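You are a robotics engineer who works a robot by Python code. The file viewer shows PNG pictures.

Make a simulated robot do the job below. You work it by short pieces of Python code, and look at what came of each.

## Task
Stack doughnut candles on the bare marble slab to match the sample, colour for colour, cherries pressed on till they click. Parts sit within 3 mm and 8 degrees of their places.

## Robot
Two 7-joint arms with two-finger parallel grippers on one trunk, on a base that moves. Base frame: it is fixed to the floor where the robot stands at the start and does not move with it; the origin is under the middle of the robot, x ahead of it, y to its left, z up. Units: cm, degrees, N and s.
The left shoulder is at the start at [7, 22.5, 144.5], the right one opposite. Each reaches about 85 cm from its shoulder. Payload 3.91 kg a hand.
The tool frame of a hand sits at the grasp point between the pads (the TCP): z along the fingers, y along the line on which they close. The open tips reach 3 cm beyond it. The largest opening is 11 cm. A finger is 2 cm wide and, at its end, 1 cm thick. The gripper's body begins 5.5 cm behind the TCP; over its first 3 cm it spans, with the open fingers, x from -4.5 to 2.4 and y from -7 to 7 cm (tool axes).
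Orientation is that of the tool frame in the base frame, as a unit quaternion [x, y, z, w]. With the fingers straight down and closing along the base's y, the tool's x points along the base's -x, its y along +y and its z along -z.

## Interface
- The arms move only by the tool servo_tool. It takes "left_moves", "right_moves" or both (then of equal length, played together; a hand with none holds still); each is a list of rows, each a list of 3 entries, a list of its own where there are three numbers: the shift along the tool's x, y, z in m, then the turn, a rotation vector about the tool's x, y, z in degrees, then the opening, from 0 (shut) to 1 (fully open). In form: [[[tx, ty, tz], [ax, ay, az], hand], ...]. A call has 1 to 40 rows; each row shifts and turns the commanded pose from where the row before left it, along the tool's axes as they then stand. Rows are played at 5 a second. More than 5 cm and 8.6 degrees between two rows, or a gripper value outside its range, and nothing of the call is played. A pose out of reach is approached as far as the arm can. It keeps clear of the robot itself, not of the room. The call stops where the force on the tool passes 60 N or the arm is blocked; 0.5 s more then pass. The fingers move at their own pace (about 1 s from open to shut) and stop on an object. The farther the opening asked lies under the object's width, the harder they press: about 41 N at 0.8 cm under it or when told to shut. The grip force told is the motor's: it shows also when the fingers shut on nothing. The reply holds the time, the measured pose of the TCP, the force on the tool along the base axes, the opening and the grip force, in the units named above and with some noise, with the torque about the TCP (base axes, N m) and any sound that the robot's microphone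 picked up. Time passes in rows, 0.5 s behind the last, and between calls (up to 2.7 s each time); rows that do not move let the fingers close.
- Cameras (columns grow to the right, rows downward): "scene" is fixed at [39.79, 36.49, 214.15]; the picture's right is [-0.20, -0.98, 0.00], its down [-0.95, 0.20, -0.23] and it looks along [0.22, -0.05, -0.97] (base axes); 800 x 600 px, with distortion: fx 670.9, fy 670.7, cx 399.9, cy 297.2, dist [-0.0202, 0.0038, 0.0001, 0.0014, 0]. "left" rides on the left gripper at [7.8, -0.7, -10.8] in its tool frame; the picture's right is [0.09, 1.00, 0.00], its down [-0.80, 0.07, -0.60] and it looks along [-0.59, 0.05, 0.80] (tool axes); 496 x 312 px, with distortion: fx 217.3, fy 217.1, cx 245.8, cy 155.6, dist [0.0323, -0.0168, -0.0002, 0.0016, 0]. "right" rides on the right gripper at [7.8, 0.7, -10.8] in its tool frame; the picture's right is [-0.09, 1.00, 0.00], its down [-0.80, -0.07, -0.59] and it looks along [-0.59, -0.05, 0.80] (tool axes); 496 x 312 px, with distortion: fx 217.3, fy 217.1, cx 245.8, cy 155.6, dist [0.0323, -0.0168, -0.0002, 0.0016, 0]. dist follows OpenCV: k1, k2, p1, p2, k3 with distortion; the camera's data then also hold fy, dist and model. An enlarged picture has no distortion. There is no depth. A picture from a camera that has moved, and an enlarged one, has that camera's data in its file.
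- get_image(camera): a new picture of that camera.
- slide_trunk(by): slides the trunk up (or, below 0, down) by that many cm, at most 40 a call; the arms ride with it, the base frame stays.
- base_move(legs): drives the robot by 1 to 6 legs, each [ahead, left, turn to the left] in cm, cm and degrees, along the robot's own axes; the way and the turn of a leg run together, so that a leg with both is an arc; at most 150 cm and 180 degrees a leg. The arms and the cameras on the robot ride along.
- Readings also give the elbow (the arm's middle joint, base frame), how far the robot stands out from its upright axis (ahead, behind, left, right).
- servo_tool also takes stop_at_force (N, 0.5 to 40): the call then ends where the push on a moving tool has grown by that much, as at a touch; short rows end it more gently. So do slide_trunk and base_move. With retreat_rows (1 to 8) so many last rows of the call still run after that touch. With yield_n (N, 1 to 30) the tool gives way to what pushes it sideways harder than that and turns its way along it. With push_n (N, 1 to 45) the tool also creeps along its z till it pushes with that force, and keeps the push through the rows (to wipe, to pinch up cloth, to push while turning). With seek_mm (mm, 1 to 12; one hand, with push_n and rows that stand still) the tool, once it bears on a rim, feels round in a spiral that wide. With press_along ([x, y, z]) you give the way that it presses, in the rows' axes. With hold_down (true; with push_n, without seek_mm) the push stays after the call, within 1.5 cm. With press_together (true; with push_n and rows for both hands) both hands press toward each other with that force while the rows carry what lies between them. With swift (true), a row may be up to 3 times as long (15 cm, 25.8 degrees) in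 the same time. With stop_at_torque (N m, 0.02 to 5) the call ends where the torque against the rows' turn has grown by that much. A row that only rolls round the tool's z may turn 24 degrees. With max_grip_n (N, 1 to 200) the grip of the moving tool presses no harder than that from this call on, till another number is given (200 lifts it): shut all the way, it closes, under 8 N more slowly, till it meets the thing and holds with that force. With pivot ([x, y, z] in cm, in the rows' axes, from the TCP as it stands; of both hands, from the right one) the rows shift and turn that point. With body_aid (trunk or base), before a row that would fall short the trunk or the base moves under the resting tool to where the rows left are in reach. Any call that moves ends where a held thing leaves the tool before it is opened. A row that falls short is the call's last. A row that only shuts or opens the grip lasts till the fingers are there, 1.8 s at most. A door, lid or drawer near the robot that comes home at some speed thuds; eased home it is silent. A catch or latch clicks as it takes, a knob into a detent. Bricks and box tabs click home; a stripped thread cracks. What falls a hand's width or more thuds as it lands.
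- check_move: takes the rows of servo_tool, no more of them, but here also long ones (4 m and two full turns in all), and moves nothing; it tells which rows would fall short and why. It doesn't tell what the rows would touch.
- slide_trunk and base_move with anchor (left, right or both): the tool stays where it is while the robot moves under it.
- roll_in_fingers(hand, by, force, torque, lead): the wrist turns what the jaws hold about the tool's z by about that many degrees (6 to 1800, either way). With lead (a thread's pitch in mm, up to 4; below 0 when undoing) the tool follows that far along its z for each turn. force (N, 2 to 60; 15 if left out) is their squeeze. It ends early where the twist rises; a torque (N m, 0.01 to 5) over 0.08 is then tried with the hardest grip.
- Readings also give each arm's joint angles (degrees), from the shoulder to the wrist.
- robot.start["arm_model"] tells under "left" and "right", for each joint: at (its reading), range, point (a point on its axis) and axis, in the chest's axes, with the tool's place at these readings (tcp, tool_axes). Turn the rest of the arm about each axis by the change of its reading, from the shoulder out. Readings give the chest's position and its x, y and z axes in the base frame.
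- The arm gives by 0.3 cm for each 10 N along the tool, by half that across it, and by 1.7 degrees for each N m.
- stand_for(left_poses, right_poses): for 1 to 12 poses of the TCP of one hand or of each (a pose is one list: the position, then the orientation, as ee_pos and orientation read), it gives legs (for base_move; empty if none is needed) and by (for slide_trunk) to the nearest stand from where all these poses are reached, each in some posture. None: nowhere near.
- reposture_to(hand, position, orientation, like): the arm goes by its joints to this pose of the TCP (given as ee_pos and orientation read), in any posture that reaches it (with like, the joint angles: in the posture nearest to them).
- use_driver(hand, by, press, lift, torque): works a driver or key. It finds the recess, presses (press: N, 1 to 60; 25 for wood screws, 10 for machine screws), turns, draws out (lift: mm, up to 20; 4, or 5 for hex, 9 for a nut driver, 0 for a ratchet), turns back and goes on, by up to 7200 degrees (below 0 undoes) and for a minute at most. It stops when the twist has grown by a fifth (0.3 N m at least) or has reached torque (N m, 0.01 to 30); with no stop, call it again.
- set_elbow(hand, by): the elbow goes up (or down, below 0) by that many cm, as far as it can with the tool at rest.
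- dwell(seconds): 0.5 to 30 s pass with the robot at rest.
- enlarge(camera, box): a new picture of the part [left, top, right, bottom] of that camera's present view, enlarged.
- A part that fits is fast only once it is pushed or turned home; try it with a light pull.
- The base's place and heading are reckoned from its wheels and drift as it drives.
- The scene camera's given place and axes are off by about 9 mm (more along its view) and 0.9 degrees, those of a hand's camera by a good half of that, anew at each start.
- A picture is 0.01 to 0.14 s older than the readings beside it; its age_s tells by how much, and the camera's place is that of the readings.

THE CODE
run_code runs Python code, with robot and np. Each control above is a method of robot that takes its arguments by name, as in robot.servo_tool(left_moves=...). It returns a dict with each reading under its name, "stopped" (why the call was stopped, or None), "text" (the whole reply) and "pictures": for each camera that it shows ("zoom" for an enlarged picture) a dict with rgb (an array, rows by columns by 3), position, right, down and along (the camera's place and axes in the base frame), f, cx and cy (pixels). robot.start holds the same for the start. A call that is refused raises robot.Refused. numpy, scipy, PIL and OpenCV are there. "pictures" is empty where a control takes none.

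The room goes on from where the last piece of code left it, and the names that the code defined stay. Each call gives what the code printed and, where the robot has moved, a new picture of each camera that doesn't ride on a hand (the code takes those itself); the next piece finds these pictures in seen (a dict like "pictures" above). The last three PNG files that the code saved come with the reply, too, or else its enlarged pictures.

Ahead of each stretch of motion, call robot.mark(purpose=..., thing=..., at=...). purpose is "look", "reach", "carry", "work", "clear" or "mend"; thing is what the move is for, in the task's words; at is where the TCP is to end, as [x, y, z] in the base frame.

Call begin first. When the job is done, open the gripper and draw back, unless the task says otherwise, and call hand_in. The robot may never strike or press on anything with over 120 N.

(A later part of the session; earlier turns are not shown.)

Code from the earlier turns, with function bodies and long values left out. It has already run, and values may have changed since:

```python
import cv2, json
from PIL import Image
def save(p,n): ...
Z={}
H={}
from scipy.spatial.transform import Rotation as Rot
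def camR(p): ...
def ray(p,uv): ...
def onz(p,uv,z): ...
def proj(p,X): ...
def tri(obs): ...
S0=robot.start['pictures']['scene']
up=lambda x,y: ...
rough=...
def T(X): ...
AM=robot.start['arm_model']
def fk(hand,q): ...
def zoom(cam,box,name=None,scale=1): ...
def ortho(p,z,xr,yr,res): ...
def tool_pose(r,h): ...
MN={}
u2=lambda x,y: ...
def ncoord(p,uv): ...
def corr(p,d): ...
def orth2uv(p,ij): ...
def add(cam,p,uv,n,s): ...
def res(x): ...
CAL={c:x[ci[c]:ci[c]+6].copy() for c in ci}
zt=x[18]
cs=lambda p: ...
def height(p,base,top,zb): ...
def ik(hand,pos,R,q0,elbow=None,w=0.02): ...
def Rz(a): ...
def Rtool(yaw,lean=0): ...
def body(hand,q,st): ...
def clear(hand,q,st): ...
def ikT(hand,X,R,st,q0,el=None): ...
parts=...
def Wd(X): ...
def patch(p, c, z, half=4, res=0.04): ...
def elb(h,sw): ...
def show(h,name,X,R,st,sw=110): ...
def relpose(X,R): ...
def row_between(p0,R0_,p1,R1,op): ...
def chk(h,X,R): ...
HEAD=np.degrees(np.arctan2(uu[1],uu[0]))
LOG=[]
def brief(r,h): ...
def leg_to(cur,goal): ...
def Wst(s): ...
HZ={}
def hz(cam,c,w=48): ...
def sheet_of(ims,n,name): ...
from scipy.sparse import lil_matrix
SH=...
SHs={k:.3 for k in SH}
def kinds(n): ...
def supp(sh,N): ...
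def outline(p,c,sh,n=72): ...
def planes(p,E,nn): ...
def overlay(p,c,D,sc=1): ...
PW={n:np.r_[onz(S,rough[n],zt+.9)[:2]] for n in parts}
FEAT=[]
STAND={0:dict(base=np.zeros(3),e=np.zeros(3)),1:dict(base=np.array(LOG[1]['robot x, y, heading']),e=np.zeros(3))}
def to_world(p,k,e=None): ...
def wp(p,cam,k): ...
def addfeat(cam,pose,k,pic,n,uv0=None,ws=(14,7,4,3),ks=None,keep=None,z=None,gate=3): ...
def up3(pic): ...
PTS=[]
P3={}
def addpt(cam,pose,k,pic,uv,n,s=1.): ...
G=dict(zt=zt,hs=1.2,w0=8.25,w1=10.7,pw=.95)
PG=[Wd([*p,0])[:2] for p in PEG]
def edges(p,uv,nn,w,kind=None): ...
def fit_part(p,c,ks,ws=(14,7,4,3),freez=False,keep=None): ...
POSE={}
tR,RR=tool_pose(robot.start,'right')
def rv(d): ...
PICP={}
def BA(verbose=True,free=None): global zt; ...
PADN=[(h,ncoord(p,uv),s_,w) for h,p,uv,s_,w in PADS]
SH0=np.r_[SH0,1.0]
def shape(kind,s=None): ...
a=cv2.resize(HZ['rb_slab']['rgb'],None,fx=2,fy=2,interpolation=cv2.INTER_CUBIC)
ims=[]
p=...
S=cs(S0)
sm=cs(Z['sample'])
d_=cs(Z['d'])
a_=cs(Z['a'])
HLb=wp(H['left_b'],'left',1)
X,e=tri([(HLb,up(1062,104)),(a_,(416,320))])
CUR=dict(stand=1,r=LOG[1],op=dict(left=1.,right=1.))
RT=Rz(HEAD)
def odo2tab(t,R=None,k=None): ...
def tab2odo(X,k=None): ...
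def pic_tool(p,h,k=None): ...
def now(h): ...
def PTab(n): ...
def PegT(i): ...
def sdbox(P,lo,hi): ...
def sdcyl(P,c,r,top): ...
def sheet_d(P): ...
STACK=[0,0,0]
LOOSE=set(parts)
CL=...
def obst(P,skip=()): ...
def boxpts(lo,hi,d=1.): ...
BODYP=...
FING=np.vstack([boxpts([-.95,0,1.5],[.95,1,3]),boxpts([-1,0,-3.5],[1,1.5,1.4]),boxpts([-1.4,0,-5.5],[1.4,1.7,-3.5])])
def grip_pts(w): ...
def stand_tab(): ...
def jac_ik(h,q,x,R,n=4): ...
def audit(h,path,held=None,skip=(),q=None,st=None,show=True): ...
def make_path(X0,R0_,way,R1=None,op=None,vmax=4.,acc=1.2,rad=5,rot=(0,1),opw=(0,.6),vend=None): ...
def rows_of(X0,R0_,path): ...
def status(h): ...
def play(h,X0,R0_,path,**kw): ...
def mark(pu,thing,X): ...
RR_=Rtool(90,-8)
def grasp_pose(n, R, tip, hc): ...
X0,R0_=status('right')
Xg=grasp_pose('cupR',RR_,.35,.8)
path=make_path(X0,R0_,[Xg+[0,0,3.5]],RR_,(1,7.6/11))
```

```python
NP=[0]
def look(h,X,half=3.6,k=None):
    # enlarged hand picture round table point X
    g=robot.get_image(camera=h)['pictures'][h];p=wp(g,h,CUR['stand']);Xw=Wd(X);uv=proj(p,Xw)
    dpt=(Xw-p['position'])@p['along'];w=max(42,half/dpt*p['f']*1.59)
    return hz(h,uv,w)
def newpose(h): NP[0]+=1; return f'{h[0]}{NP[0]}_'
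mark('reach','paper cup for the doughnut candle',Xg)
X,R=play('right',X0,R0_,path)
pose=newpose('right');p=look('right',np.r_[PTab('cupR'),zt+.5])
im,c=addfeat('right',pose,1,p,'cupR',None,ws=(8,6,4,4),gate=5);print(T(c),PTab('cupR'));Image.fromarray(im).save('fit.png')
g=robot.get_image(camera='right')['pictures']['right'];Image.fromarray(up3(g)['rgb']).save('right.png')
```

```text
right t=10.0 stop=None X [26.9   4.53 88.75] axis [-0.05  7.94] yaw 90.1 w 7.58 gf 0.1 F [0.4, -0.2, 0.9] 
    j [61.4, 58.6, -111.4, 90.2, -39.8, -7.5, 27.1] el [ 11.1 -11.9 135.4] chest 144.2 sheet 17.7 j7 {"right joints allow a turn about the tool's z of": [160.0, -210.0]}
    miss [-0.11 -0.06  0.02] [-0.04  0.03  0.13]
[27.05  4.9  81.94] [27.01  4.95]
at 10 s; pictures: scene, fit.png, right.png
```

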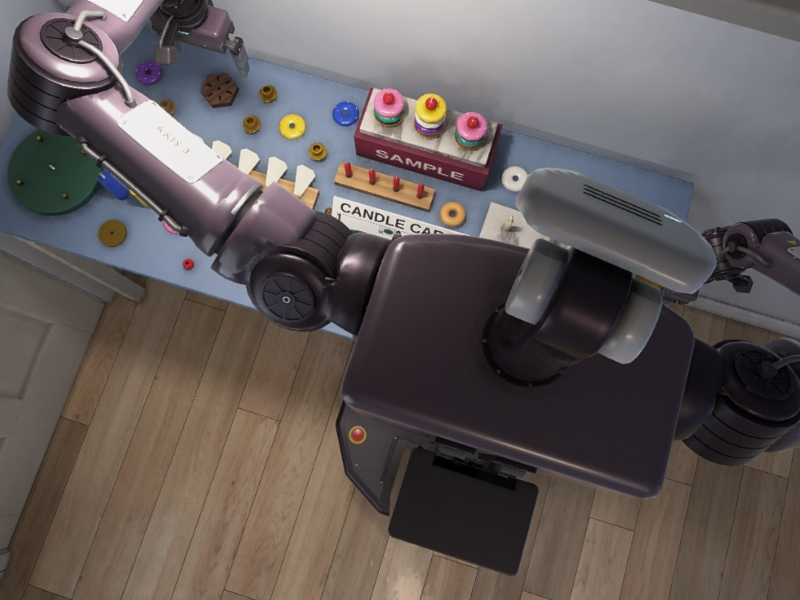

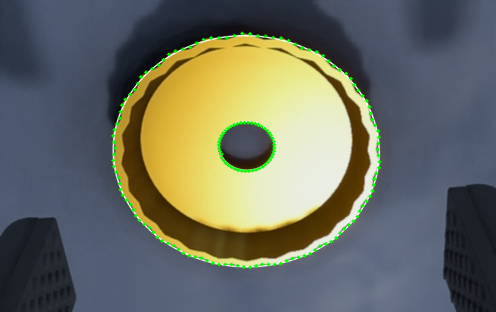

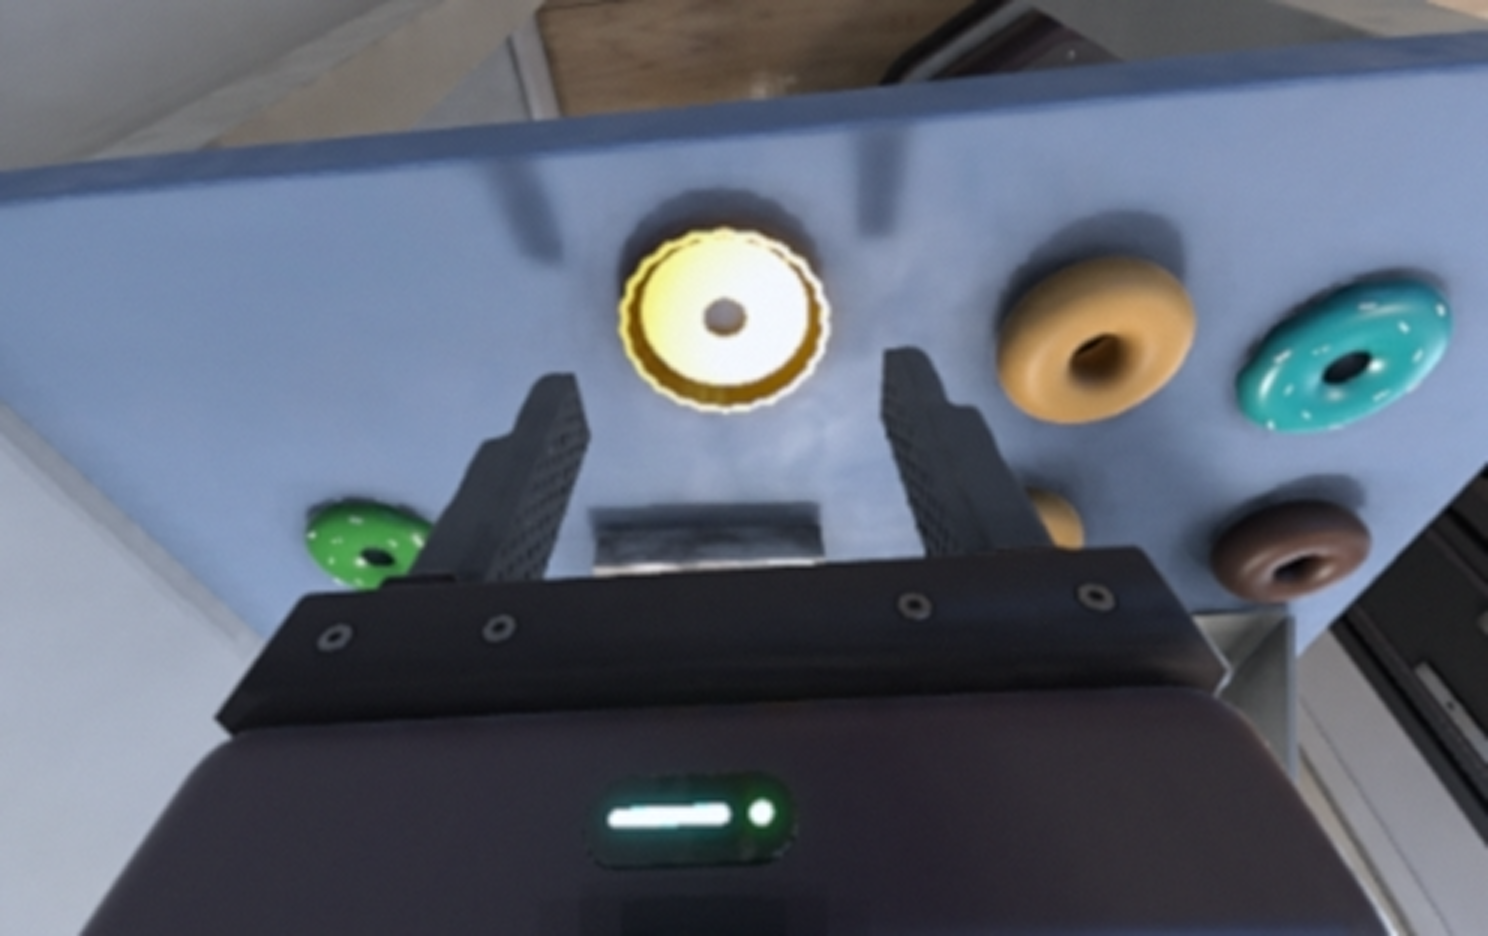

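```python
for n in ('plainD','tealB'):
    im,c=addfeat('right',pose,1,look('right',np.r_[PTab(n),zt+.8],3),n,None,ws=(8,5,3,3));print(n,T(c),PTab(n))
BA()
def grab(h,Xg,Rg,force=15):
    X,R=now(h);o=CUR['op'][h]
    path=make_path(X,R,[Xg],Rg,(o,o),acc=.8,vend=.6)+[(Xg,Rg,0.)]
    return play(h,X,R,path,max_grip_n=force)
Xg=grasp_pose('cupR',RR_,.35,.8)
X,R=grab('right',Xg,RR_)
p=look('right',np.r_[PTab('cupR'),zt+.5]);pw=wp(p,'right',1)
c,D,f=fit_part(pw,np.r_[PW['cupR'],zt],kinds('cupR'),ws=(8,5,4),freez=True);print(T(c),PTab('cupR'));Image.fromarray(overlay(pw,c,D,2)).save('fit.png')
```

```text
plainD [16.49  6.38 81.85] [16.42  6.41]
tealB [ 8.24  8.23 81.85] [8.17 8.26]
calscene [-1.18  0.43  0.3   0.08  1.97  2.9 ] +- [0.09 0.06 0.1  0.15 0.19 0.1 ]
calleft [ 0.3   0.06 -0.54  0.06  0.25  1.27] +- [0.12 0.09 0.06 0.03 0.03 0.04]
calright [ 0.34 -0.05 -0.31  0.21 -0.01 -0.82] +- [0.08 0.07 0.07 0.03 0.03 0.04]
st1 [-0.14 -0.05 -0.07] +- [0.06 0.05 0.08]
G [81.91  1.89  7.9  10.31  0.95] +- [0.05 0.06 0.08 0.12 0.01]
pg0 [74.04  6.67] +- [0.06 0.07]
pg1 [69.86 -0.13] +- [0.06 0.07]
pg2 [65.67 -6.92] +- [0.05 0.06]
{'d_R': 2.07, 'd_a': 0.51, 'd_b': 0.88, 'i_R': 1.7, 'i_a': 1.07, 'i_b': 0.8, 'i_h': 0.11, 'i_bd': 0.16, 'ih_r': 0.65, 'ih_h': 0.53, 'c_r': 2.98, 'c_h': 0.89, 'ch_r': 0.64, 'ch_h': 0.16, 'k_a': 1.09, 'k_b': 1.11, 'k_h': 0.8, 'kh_r': 0.33, 'kh_h': 1.74, 'd_h': 0.91}
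bad []
right t=13.3 stop=None X [26.86  4.6  85.38] axis [-0.1   7.85] yaw 90.0 w 5.82 gf 12.4 F [-0.6, -0.7, 1.8] 
    j [59.0, 53.7, -113.8, 83.5, -35.4, -5.8, 26.8] el [ 12.3 -10.5 133.6] chest 144.1 sheet 17.4 j5 {"right joints allow a turn about the tool's z of": [160.0, -210.0]}
    miss [-0.14 -0.    0.15] [-0.13  0.1   0.  ]
[26.86  4.9  81.96] [27.    4.96]
at 13 s; pictures: scene, fit.png
```

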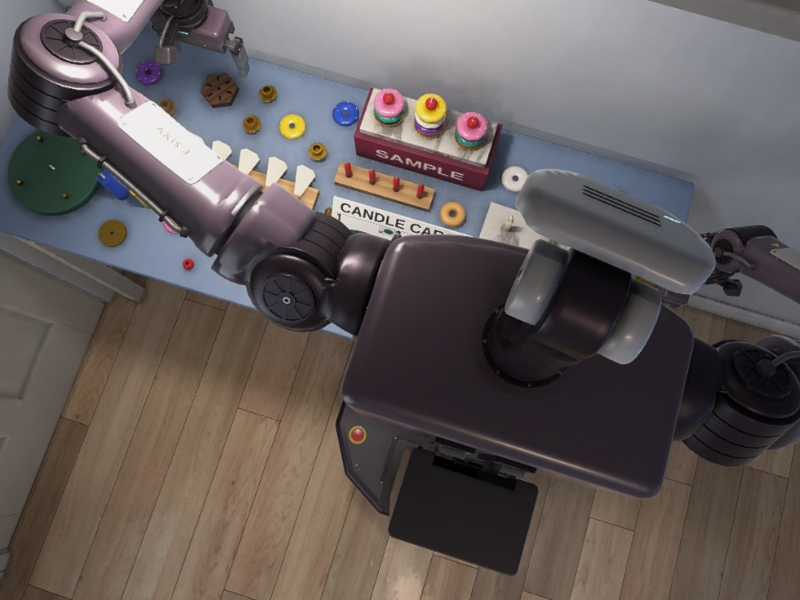

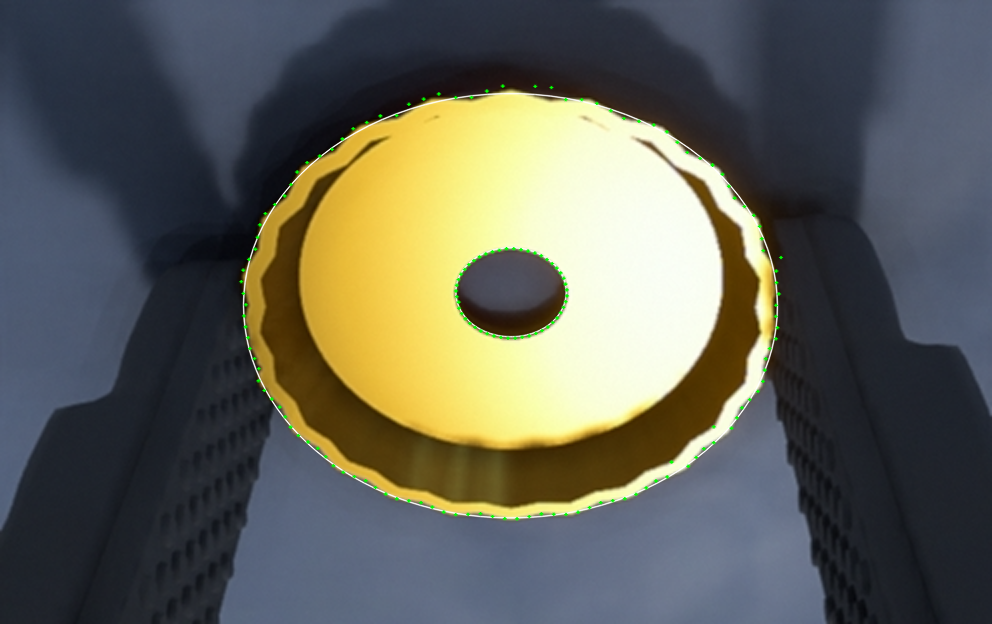

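```python
pose=newpose('right');ims=[]
for n in ('plainD','tealB'):
    im,c=addfeat('right',pose,1,look('right',np.r_[PTab(n),zt+.8],3),n,None,ws=(8,5,3,3));print(n,T(c),PTab(n));ims.append(im)
sheet_of(ims,2,'fit.png')
for r in LOG[1:]: print(odo2tab(r['right_ee_pos']))
print(X)
print(LOG[-1]['text'])
```

```text
plainD [16.31  6.4  81.94] [16.42  6.41]
tealB [ 7.97  8.34 81.87] [8.16 8.27]
[26.31  2.92 97.93]
[26.81  4.57 88.82]
[27.13  4.61 85.37]
[26.86  4.6  85.38]
clock: 13.3
left_ee_pos: [105.03, 53.98, 113.75]
left_orientation: [0.255, 0.967, -0.001, -0.001]
left_force: [-0.6, 0.1, 0.0]
left_moment: [-0.01, 0.02, 0.0]
left_width: 10.97
left_gripper_force: 0.0
left_joint angles: [-42.7, 113.6, 13.1, 80.6, -60.8, 22.0, 97.8]
left_elbow: [78.78, 61.5, 152.09]
right_ee_pos: [57.48, -18.46, 85.37]
right_orientation: [-0.506, 0.86, 0.035, 0.058]
right_force: [-0.6, -0.7, 1.8]
right_moment: [-0.02, -0.04, 0.01]
right_width: 5.82
right_gripper_force: 12.4
right_joint angles: [59.0, 53.7, -113.8, 83.5, -35.4, -5.8, 26.8]
right_elbow: [37.13, -24.47, 133.57]
right joints allow a turn about the tool's z of: [160.0, -210.0]
trunk travel left (down, up): [-93.8, 0.2]
robot x, y, heading: [39.42, 26.86, -29.5]
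stands out: [47.8, 26.5, 63.2, 52.8]
chest position: [40.09, 26.34, 144.08]
chest axes: [[0.8699, -0.4932, -0.0034], [0.4932, 0.8699, -0.0008], [0.0033, -0.001, 1.0]]
at 13 s; pictures: fit.png
```

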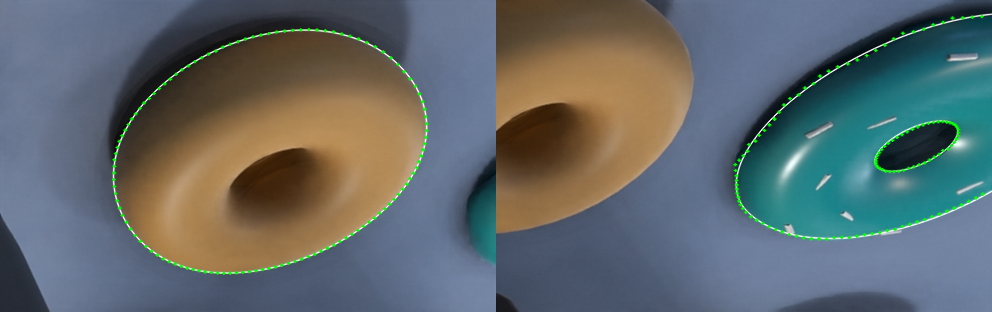

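```python
import inspect
_BA_src=None
CMD={'right':(np.array([26.99,4.61,85.33]),RR_.copy())}
def fused(h):
    X,R=now(h);t,Rq=tool_pose(CUR['r'],h);X2,R2=odo2tab(t,Rq)
    return (X+X2)/2,Rot.from_matrix(np.array([R,R2])).mean().as_matrix()
def run(h,path,trust=.25,**kw):
    X0,R0_=CMD[h];r=robot.servo_tool(**{h+'_moves':rows_of(X0,R0_,path)},**kw);LOG.append(r);CUR['r']=r;CUR['op'][h]=path[-1][2]
    status(h);X,R=fused(h);Xe,Re=path[-1][:2];dr=Rot.from_matrix(R@Re.T).as_rotvec()
    print('    miss',X-Xe,np.degrees(dr))
    if r['stopped']: trust=1
    CMD[h]=(Xe+trust*(X-Xe),Rot.from_rotvec(dr*trust).as_matrix()@Re);return r
def plan(h,way,R1,op=None,**kw):
    o=CUR['op'][h];return make_path(*CMD[h],way,R1,(o,o if op is None else op),**kw)
def wick_z(i): return zt+G['hs']+(G['w1'] if i==1 else G['w0'])
def cam_in_tool(h): return MN[h][0]+MN[h][1]@CAL[h][3:]
HELD={'right':dict(n='cupR',off=RR_.T@np.array([0,.3,-3.42]),r=3.0)}
LOOSE.discard('cupR')
def hover_pose(h,i,R,gap,hh):
    # part's bottom 'gap' over the wick's top, with the wick on the line of sight through the hole (height hh)
    off=R@HELD[h]['off'];d=off+[0,0,hh]-R@cam_in_tool(h);tip=np.r_[PegT(i),wick_z(i)]
    return tip-d*((gap+hh)/-d[2])-[0,0,hh]-off
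Xh=hover_pose('right',2,RR_,1.2,.16);print(Xh)
X0=CMD['right'][0]
path=plan('right',[[X0[0]+.3,X0[1]+2,Xh[2]+.3],Xh],RR_,rad=8)
audit('right',path,held=(HELD['right']['off'],3))
mark('carry','paper cup onto the right peg',np.r_[PegT(2),zt+G['hs']]-RR_@HELD['right']['off'])
run('right',path)
g=robot.get_image(camera='right')['pictures']['right'];Image.fromarray(up3(g)['rgb']).save('right.png')
pA=look('right',np.r_[PegT(2),wick_z(2)]);pB=look('right',np.r_[PegT(2)-[0,1.5],zt+3.5],3)
Image.fromarray(cv2.resize(pA['rgb'],None,fx=2,fy=2,interpolation=cv2.INTER_CUBIC)).save('A.png');Image.fromarray(cv2.resize(pB['rgb'],None,fx=2,fy=2,interpolation=cv2.INTER_CUBIC)).save('B.png')
```

```text
[28.69 17.52 96.31]
  audit 9 rows [((1.01, 0), 'table'), ((1.31, 6), 'part-peg2'), ((3.15, 7), 'peg2'), ((3.37, 0), 'plainD')] ikerr 0.0 q [  70.   47. -107.  102.  -54.  -14.   49.]
right t=15.7 stop=None X [28.49 17.45 96.38] axis [-0.11  7.84] yaw 89.9 w 5.82 gf 12.5 F [0.7, 0.0, -0.8] 
    j [68.9, 47.8, -106.7, 102.1, -54.2, -15.2, 48.6] el [ 16.3  -8.2 136.1] chest 144.3 sheet 6.2 palm {"right joints allow a turn about the tool's z of": [130.0, -230.0]}
    miss [-0.07 -0.05 -0.01] [-0.19  0.1   0.  ]
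at 16 s; pictures: scene, right.png, A.png, B.png
```

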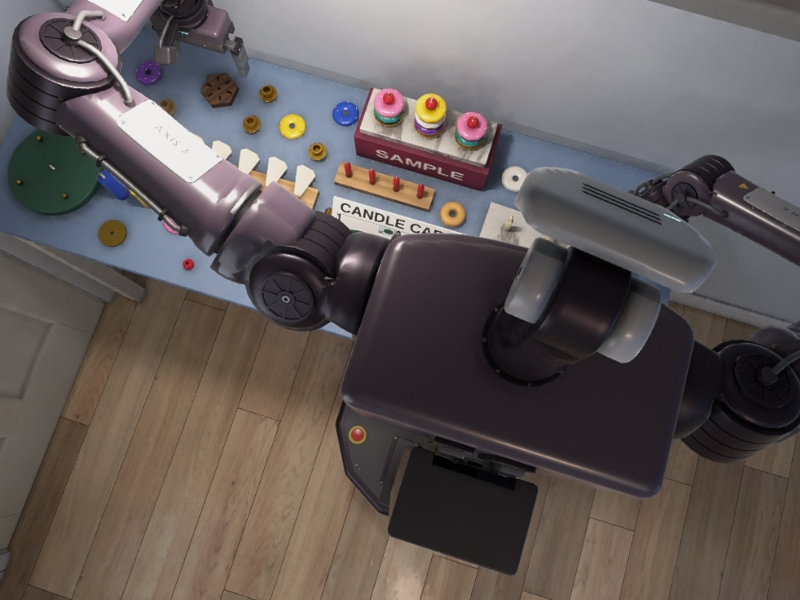

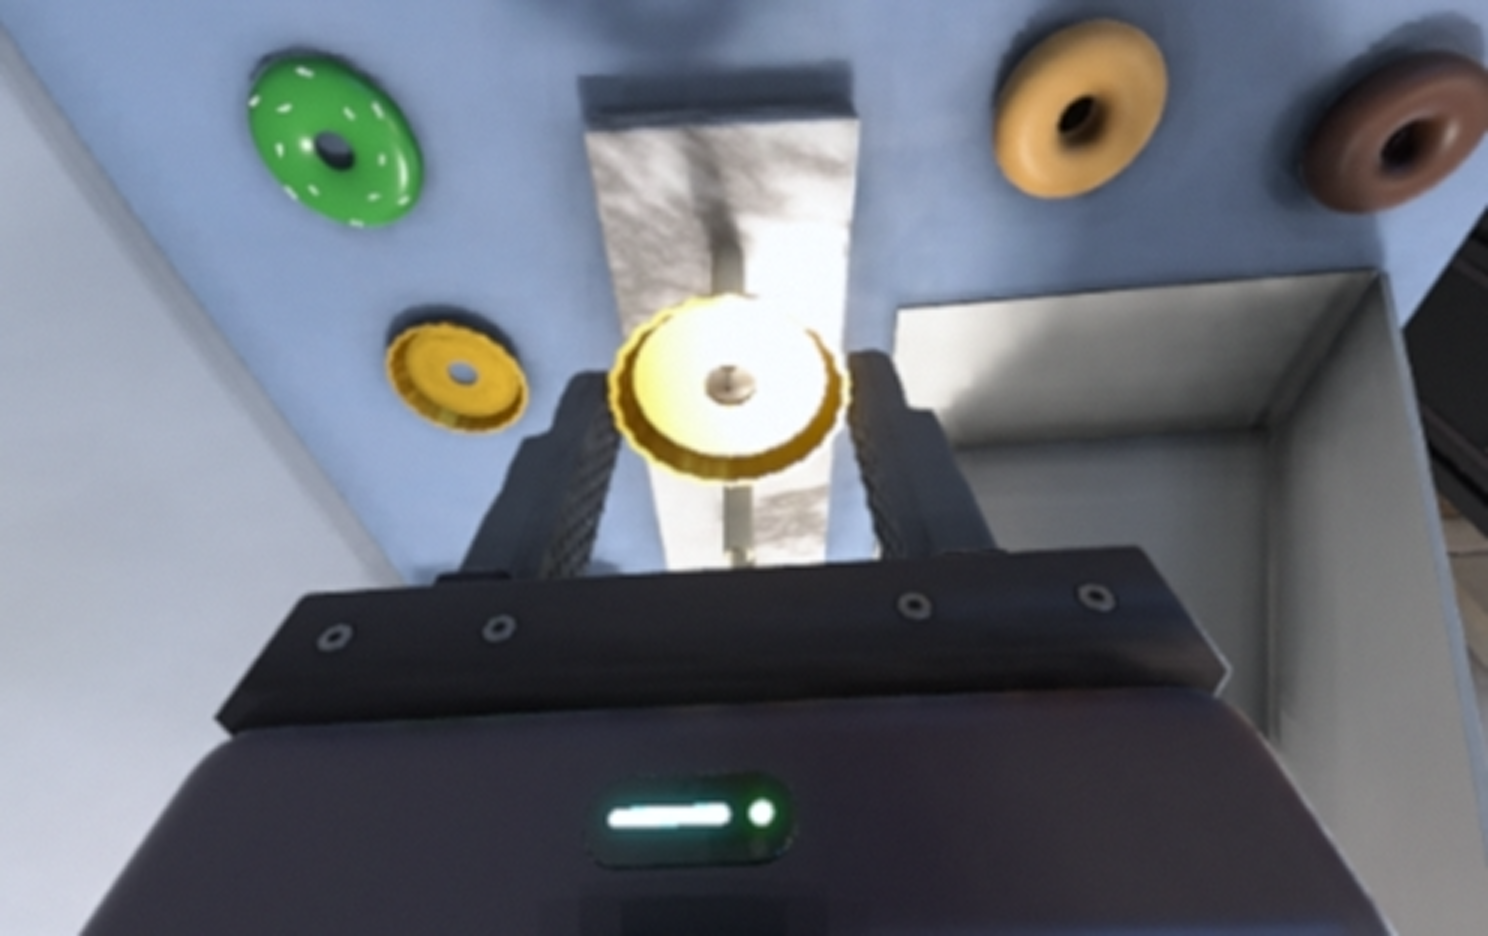

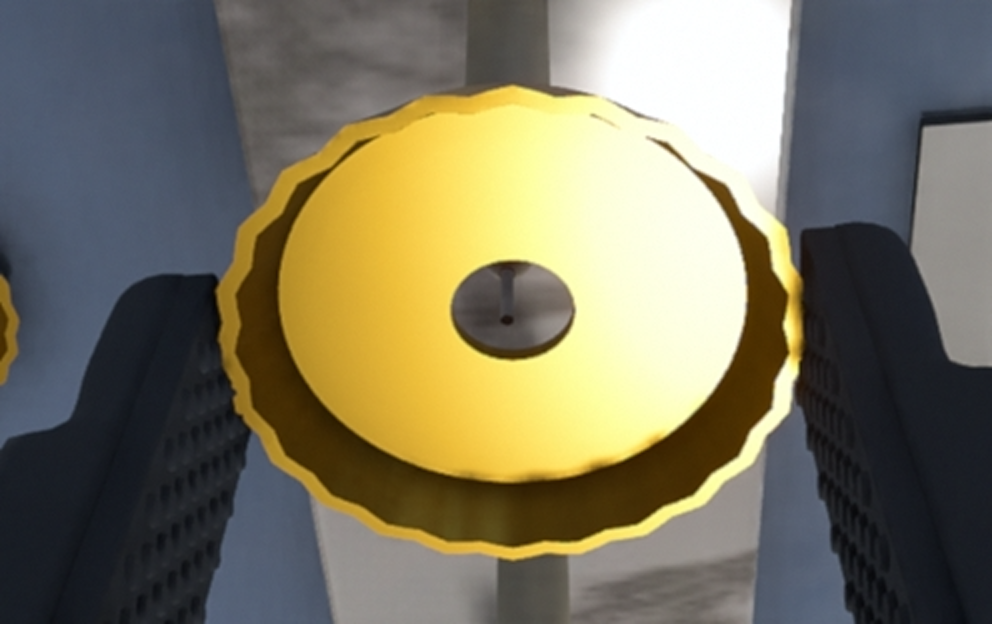

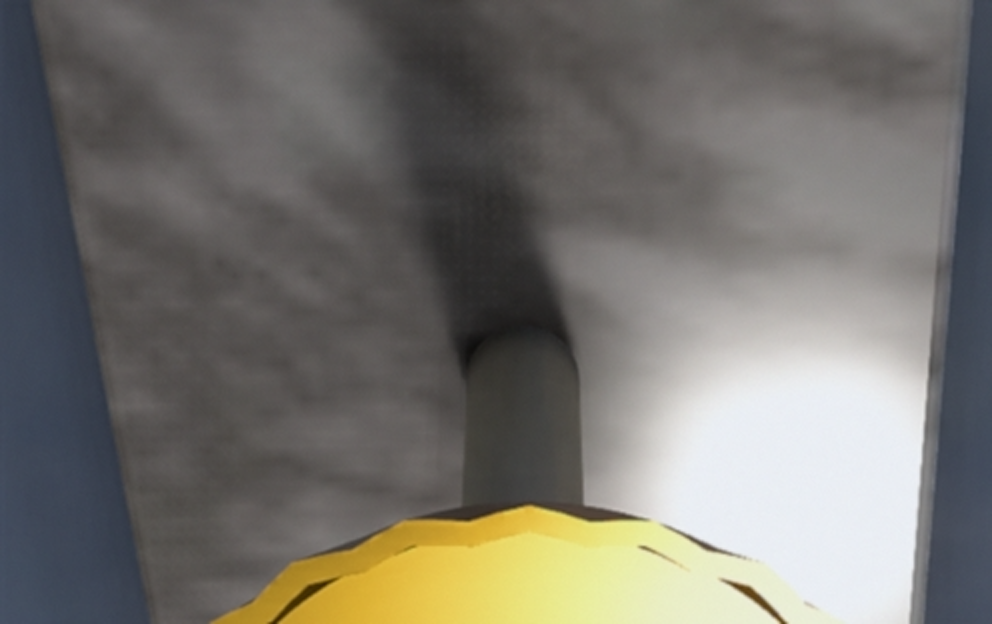

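```python
from scipy.optimize._numdiff import approx_derivative, group_columns
def cam_from_tool(h,t,R):
    Rc=R@MN[h][1];return dict(position=t+R@MN[h][0],right=Rc[:,0],down=Rc[:,1],along=Rc[:,2])
def fuse_cam(p,r,h):
    u_=np.linalg.svd(camR(p));R=u_[0]@u_[2]@MN[h][1].T;t=p['position']-R@MN[h][0];t2,R2=tool_pose(r,h)
    return cam_from_tool(h,(t+t2)/2,Rot.from_matrix(np.array([R,R2])).mean().as_matrix())
for k,r_ in (('r0',robot.start),('l0',robot.start),('ra',LOG[0]),('rb',LOG[1]),('lb',LOG[1]),('r1_',LOG[2]),('r2_',LOG[3])):
    pic=[F['pic'] for F in FEAT if F['pose']==k][0];PICP[k]=fuse_cam(pic,r_,'right' if k[0]=='r' else 'left')
SHAFT=[];G['pr']=.58
def BA(verbose=True):
    global zt
    poses={F['pose']:(F['cam'],F['stand']) for F in FEAT+PTS+SHAFT}
    B={};pri={}
    for c in CAL: B['cal'+c]=CAL[c];pri['cal'+c]=(np.zeros(6),np.full(6,1.5 if c=='scene' else .7))
    for k in STAND:
        if k: B[f'st{k}']=STAND[k]['e'];pri[f'st{k}']=(STAND[k].get('e0',np.zeros(3)),np.array([1.,1.,.5]))
    for k,(c,_) in poses.items():
        if c!='scene': B['po'+k]=POSE.get(k,np.zeros(6));pri['po'+k]=(np.zeros(6),np.array([.065]*3+[.048]*3))
    B['G']=np.array(list(G.values()));B['SH']=np.array(list(SH.values()));pri['SH']=(SH0,np.array(list(SHs.values())))
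    for n in {F['part'] for F in FEAT}: B['p'+n]=PW[n]
    for i in range(3): B[f'pg{i}']=PG[i]
    for n in P3: B['x'+n]=P3[n][:2]
    keys=list(B);off=np.cumsum([0]+[len(B[k]) for k in keys]);sl={k:slice(off[i],off[i+1]) for i,k in enumerate(keys)}
    x0=np.concatenate([B[k] for k in keys])
    nomR={k:(lambda u:u[0]@u[2])(np.linalg.svd(camR(PICP[k]))) for k in poses}
    def campose(x,k):
        c,st_=poses[k]; d=x[sl['cal'+c]]
        if c!='scene': d=d+x[sl['po'+k]]
        R=nomR[k];t=PICP[k]['position']+R@d[3:];R=R@rv(d[:3])
        if st_:
            e=x[sl[f'st{st_}']];b=np.r_[STAND[st_]['base'][:2],0];Q=rv([0,0,e[2]]);t=Q@(t-b)+b+[e[0],e[1],0];R=Q@R
        return t,R
    def deps(k): c,st_=poses[k]; return ['cal'+c]+(['po'+k] if c!='scene' else [])+([f'st{st_}'] if st_ else [])
    def res(x,sp=None):
        out=[];g=dict(zip(G,x[sl['G']]));s=dict(zip(SH,x[sl['SH']]));cp={k:campose(x,k) for k in poses}
        def put(r,dp,tag=None):
            out.append(r)
            if sp is not None: sp.append((len(r),dp,tag))
        for k,(m,sg) in pri.items(): put((x[sl[k]]-m)/sg,[k],'prior '+k)
        for F in FEAT:
            t,R=cp[F['pose']];c=np.r_[x[sl['p'+F['part']]],g['zt']];px=np.linalg.norm(c-t)/F['pic']['f']
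            for k,E,N in F['D']:
                Nw=N@R.T;sg=np.hypot(px*(.5 if 'dist' not in F['pic'] else 1.5),{'cup':.03,'icing':.04,'cherry':.02,'dough':.015}.get(k,.008))*np.sqrt(max(len(N)/10,1))
                put((supp(shape(k,s),Nw)+Nw@(c-t))/sg,deps(F['pose'])+['G','SH','p'+F['part']],F['pose']+' '+F['part']+' '+k)
        for o in PTS:
            t,R=cp[o['pose']];n=o['name'];dp=['G']
            if n[:4] in('wick','base'): i=int(n[4]);X=np.r_[x[sl[f'pg{i}']],g['zt']+g['hs']+(0 if n[0]=='b' else g['w1'] if i==1 else g['w0'])];dp+=[f'pg{i}']
            elif n=='rtip': X=tR+RR@np.array([0,6.2,2.85])
            else: X=np.r_[x[sl['x'+n]],0 if n[0]=='f' else g['zt']+g['hs']];dp+=['x'+n]
            cc=(X-t)@R;put((cc[:2]/cc[2]-o['n'])/o['s'],deps(o['pose'])+dp,o['pose']+' '+n)
        for o in SHAFT:
            t,R=cp[o['pose']];d=np.c_[o['n'],np.ones(len(o['n']))]@R.T;d=d[:,:2]/np.linalg.norm(d[:,:2],axis=1,keepdims=True);c=x[sl[f"pg{o['i']}"]]-t[:2]
            put((np.abs(d[:,0]*c[1]-d[:,1]*c[0])-g['pr'])/.012,deps(o['pose'])+['G',f"pg{o['i']}"],o['pose']+' shaft')
        for h,n,s_,w in PADN:
            d=x[sl['cal'+h]];cc=(np.array([g['pw']*s_[0],s_[1]*w/2,3])-MN[h][0]-MN[h][1]@d[3:])@(MN[h][1]@rv(d[:3]))
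            put((cc[:2]/cc[2]-n)/.002,['cal'+h,'G'],'pad '+h)
        return np.concatenate(out)
    sp=[];r0=res(x0,sp);M=lil_matrix((len(r0),len(x0)),dtype=int);i=0
    for n,dp,_ in sp:
        for k in dp: M[i:i+n,sl[k]]=1
        i+=n
    M=M.tocsc();grp=group_columns(M);x=x0.copy()
    for it in range(7):
        r=res(x);J=approx_derivative(res,x,method='2-point',abs_step=1e-5,f0=r,sparsity=(M,grp)).toarray()
        w=1/np.sqrt(1+(r/(2.5 if it>1 else 30))**2);Jw=J*w[:,None];Hh=Jw.T@Jw+1e-3*np.eye(len(x));dx=-np.linalg.solve(Hh,Jw.T@(r*w));x+=dx
        if it>2 and np.abs(dx).max()<2e-3: break
    sd=np.sqrt(np.diag(np.linalg.inv(Hh)));r=res(x)
    for c in CAL: CAL[c]=x[sl['cal'+c]].copy()
    for k in STAND:
        if k: STAND[k]['e']=x[sl[f'st{k}']].copy()
    for k in poses:
        if 'po'+k in sl: POSE[k]=x[sl['po'+k]].copy()
    G.update(zip(list(G),map(float,x[sl['G']])));SH.update(zip(list(SH),map(float,x[sl['SH']])));zt=G['zt']
    for n in PW:
        if 'p'+n in sl: PW[n]=x[sl['p'+n]].copy()
    for i in range(3): PG[i]=x[sl[f'pg{i}']].copy()
    for n in P3: P3[n][:2]=x[sl['x'+n]]
    i=0;bad=[]
    for n,dp,tag in sp:
        e=np.sqrt((r[i:i+n]**2).sum()/min(n,10));i+=n
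        if e>1.6: bad.append(f'{tag}:{e:.1f}')
    if verbose:
        for k in keys:
            if k[:3]=='cal' or k==f"st{CUR['stand']}" or k=='G': print(k,x[sl[k]],'+-',sd[sl[k]])
        print({k:round(v,2) for k,v in SH.items()})
    print('BA pegs',[PegT(i) for i in range(3)],'zt %.2f'%zt,'bad',bad)
def startpose(h):
    k=newpose(h);PICP[k]=fuse_cam(robot.get_image(camera=h)['pictures'][h],CUR['r'],h);CUR['pose'+h]=k;POSE[k]=np.zeros(6);return k
def wpp(pic,h,k=None):
    k=k or CUR['pose'+h];return to_world(corr({**pic,**PICP[k]},CAL[h]+POSE[k]),CUR['stand'])
def vis_tool(h):
    k=CUR['pose'+h];return pic_tool(corr(PICP[k],POSE[k]),h)
def show2(im,name,sc=2,gain=1): Image.fromarray(np.clip(cv2.resize(im,None,fx=sc,fy=sc,interpolation=cv2.INTER_CUBIC)*float(gain),0,255).astype(np.uint8)).save(name)
pose=startpose('right')
PW['green']=onz(S,rough['green'],zt+.6)[:2]
addfeat('scene','S',0,Z['c'],'green',(405,106),ws=(5,3,3))
ims=[]
for n in ('green','plainC','cupM'):
    im,c=addfeat('right',pose,1,look('right',np.r_[PTab(n),zt+.8],3.3),n,None,ws=(8,5,3,3));print(n,T(c),PTab(n));ims.append(im)
pC=look('right',np.r_[T(P3['slabFR'])[:2],zt+1.8],2);pD=look('right',np.r_[T(P3['slabNR'])[:2],zt+1.8],2)
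sheet_of(ims,3,'fit.png');show2(pC['rgb'],'A.png');show2(pD['rgb'],'B.png')
addpt('right',pose,1,pA,u2(506.5,320),'wick2',.7)
def addshaft(h,pic,i,uvs): SHAFT.append(dict(cam=h,pose=CUR['pose'+h],stand=CUR['stand'],i=i,n=np.array([ncoord(pic,u2(*a)) for a in uvs])))
addshaft('right',pB,2,[(465,420),(463,495),(580.5,420),(583,495)]);addshaft('right',pA,1,[(498,590),(568,590)])
```

```text
green [41.91 14.44 82.01] [42.01 14.66]
plainC [16.83 15.37 82.1 ] [16.9  15.44]
cupM [41.24 24.15 82.  ] [41.36 24.25]
at 16 s; pictures: fit.png, A.png, B.png
```

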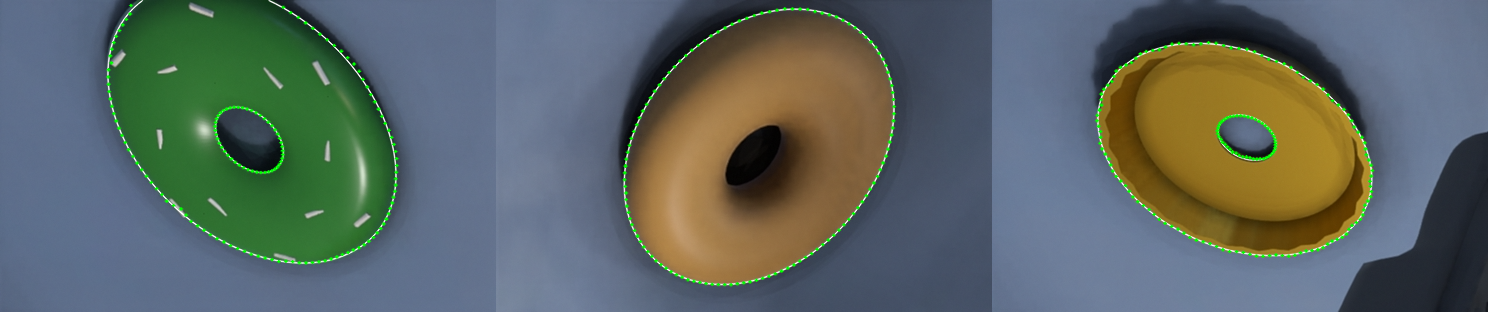

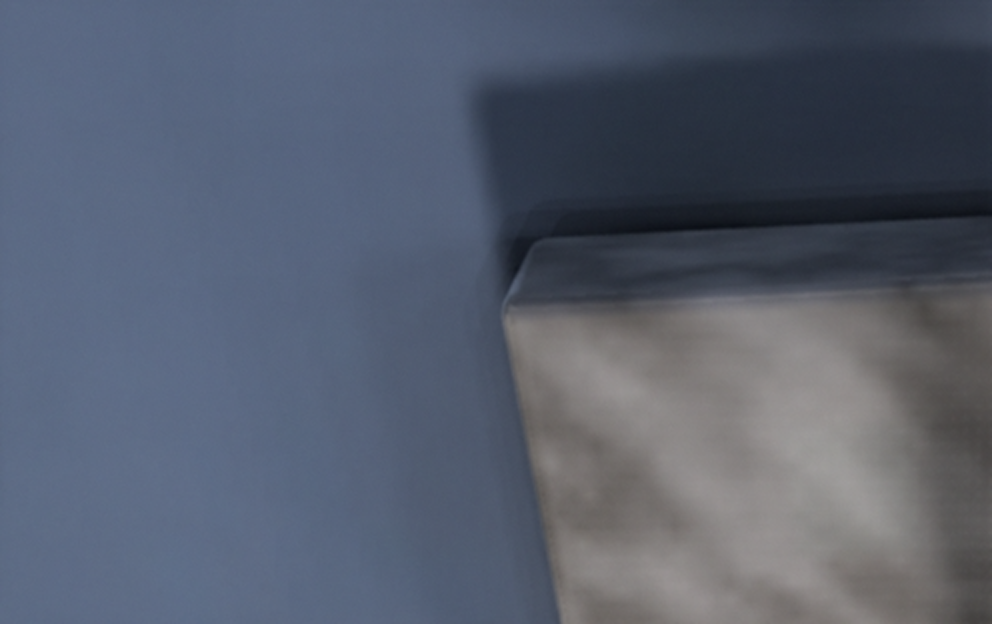

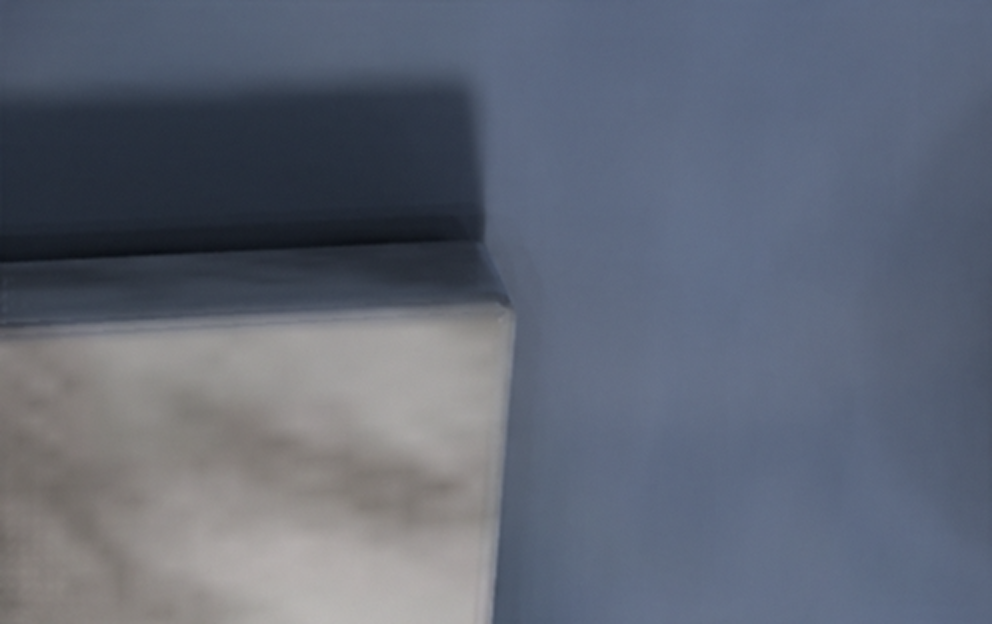

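```python
addpt('right',pose,1,pC,u2(505,311),'slabFR',2);addpt('right',pose,1,pD,u2(511,310),'slabNR',2)
BA()
def peg_overlay(im,p,i,sc=2,levels=None):
    top=wick_z(i);zb=zt+G['hs'];a=np.linspace(0,2*np.pi,50)
    for z,r_ in levels or ((zb,G['pr']),(top-2.9,G['pr']),(top-1.2,.3),(top,.07)):
        uv=proj(p,np.c_[PG[i][0]+r_*np.cos(a),PG[i][1]+r_*np.sin(a),0*a+z]);cv2.polylines(im,[np.round(((uv+.5)*sc-.5)*16).astype(np.int32)],True,(255,0,0),1,cv2.LINE_AA,4)
    return im
def inhand(h,pic=None,freez=True,ws=(10,6,4,3),ks=None,keep=None):
    X,R=vis_tool(h);n=HELD[h]['n'];c0=X+R@HELD[h]['off']
    pic=pic or look(h,c0+[0,0,.6],3.4 if 'cherry' not in n else 1.5);p=wpp(pic,h)
    c,D,f=fit_part(p,Wd(c0),ks or kinds(n),ws=ws,freez=freez,keep=keep);off=R.T@(T(c)-X)
    print('  in hand',n,'off',R@off,'was',R@HELD[h]['off'],'res %.2f'%np.median(np.abs(f)))
    return off,overlay(p,c,D,2),p
off,im,p=inhand('right',pA)
Image.fromarray(peg_overlay(im,p,2)).save('A.png')
Image.fromarray(peg_overlay(cv2.resize(pB['rgb'],None,fx=2,fy=2),wpp(pB,'right'),2)).save('B.png')
print(vis_tool('right')[0],CMD['right'][0],{k:v for k,v in POSE.items()})
```

```text
calscene [-1.2   0.43  0.28  0.    1.93  2.87] +- [0.08 0.06 0.11 0.16 0.18 0.11]
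calleft [ 0.28  0.06 -0.51  0.06  0.24  1.29] +- [0.12 0.1  0.07 0.03 0.04 0.04]
calright [ 0.24  0.01 -0.33  0.19 -0.03 -0.81] +- [0.08 0.07 0.06 0.03 0.03 0.04]
st1 [-0.15 -0.01 -0.04] +- [0.08 0.07 0.09]
G [81.92  1.93  7.98 10.42  0.95  0.59] +- [0.05 0.05 0.05 0.08 0.01 0.01]
{'d_R': 2.09, 'd_a': 0.5, 'd_b': 0.87, 'i_R': 1.72, 'i_a': 1.06, 'i_b': 0.79, 'i_h': 0.1, 'i_bd': 0.12, 'ih_r': 0.65, 'ih_h': 0.53, 'c_r': 2.98, 'c_h': 0.9, 'ch_r': 0.64, 'ch_h': 0.16, 'k_a': 1.09, 'k_b': 1.11, 'k_h': 0.8, 'kh_r': 0.33, 'kh_h': 1.74, 'd_h': 0.9}
BA pegs [array([29.43, 34.86]), array([29.08, 26.9 ]), array([28.75, 18.93])] zt 81.92 bad []
  in hand cupR off [ 0.01  0.32 -3.44] was [-0.    0.29 -3.42] res 0.84
[28.58 17.55 96.32] [28.68 17.5  96.31] {'rb': array([ 0.01,  0.01,  0.02, -0.01, -0.02,  0.  ]), 'lb': array([ 0.02, -0.02, -0.03, -0.01,  0.02, -0.03]), 'r0': array([-0.02,  0.05, -0.03,  0.03,  0.01, -0.01]), 'ra': array([ 0.08, -0.01,  0.01,  0.01, -0.04, -0.  ]), 'l0': array([-0.02,  0.  ,  0.03, -0.01,  0.  ,  0.  ]), 'r1_': array([ 0.02, -0.  ,  0.04, -0.02, -0.  , -0.01]), 'r3_': array([-0.05, -0.01, -0.02,  0.02,  0.02,  0.01]), 'r2_': array([-0.01, -0.01, -0.02,  0.01,  0.  ,  0.02])}
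at 16 s; pictures: A.png, B.png
```

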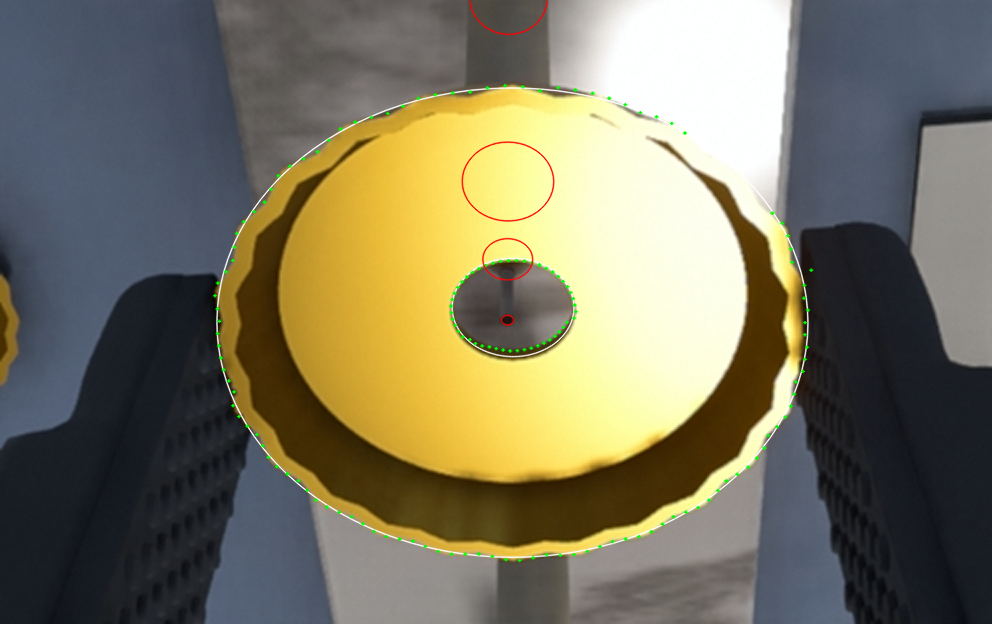

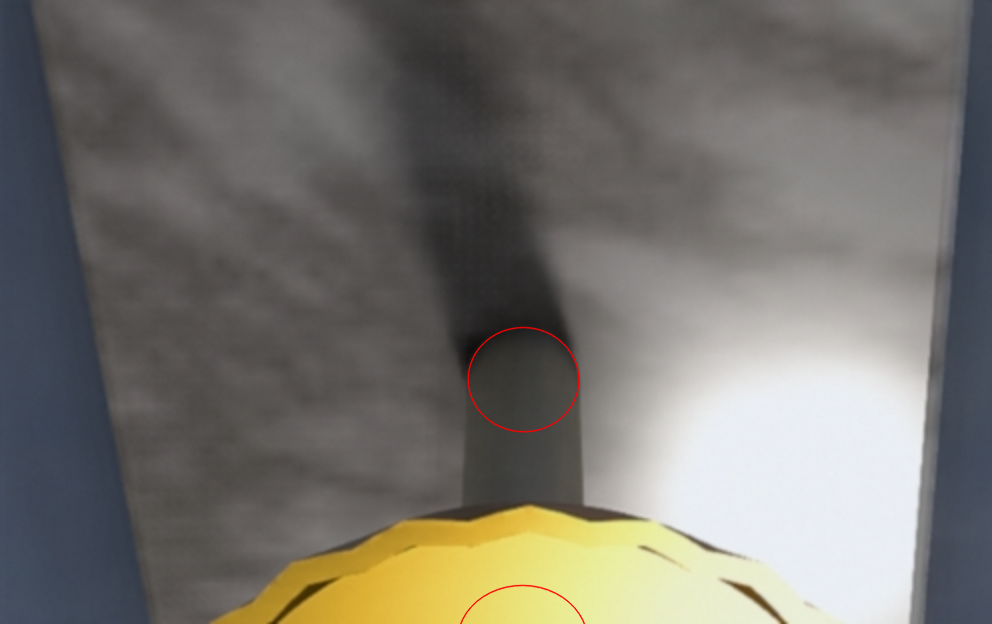

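```python
HELD['right']['off']=off
def thread(h,i,zb,R,stop=6,over=.1,show=True):
    # lower the held part down peg i till its bottom is at zb
    CMD[h]=(vis_tool(h)[0],CMD[h][1]);o=R@HELD[h]['off'];c=CMD[h][0]+o
    top=np.r_[PegT(i),min(wick_z(i)+.25,c[2])]-o;end=np.r_[PegT(i),zb-over]-o
    path=plan(h,[top,end],R,rad=.5,vmax=.5,acc=.5)
    if len(path)>40: path=plan(h,[top,end],R,rad=.5,vmax=1.,acc=.5)
    audit(h,path,skip=(),held=None)
    r=run(h,path,stop_at_force=stop);print('  bottom at',CMD[h][0]+o,'wanted',zb);return r
r=thread('right',2,zt+G['hs'],RR_)
pose=startpose('right');off,im,p=inhand('right');Image.fromarray(im).save('A.png')
```

```text
audit 20 rows [((-0.58, 19), 'peg2'), ((0.39, 19), 'slab'), ((2.16, 19), 'table')] ikerr 0.0 q [  60.   38. -110.   85.  -43.  -14.   42.]
right t=19.9 stop=None X [28.9  18.61 87.39] axis [-0.29  7.85] yaw 90.0 w 5.82 gf 11.6 F [-2.0, -0.4, 4.4] 
    j [60.2, 38.3, -110.2, 85.7, -43.3, -14.4, 42.0] el [ 17.3  -4.5 131.6] chest 144.4 sheet 7.6 j6 {"right joints allow a turn about the tool's z of": [270.0, -230.0]}
    miss [0.13 0.08 0.17] [-0.23  0.21  0.08]
  bottom at [28.78 18.95 83.79] wanted 83.85071389510526
  in hand cupR off [ 0.    0.32 -3.44] was [-0.    0.31 -3.44] res 0.64
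at 20 s; pictures: scene, A.png
```

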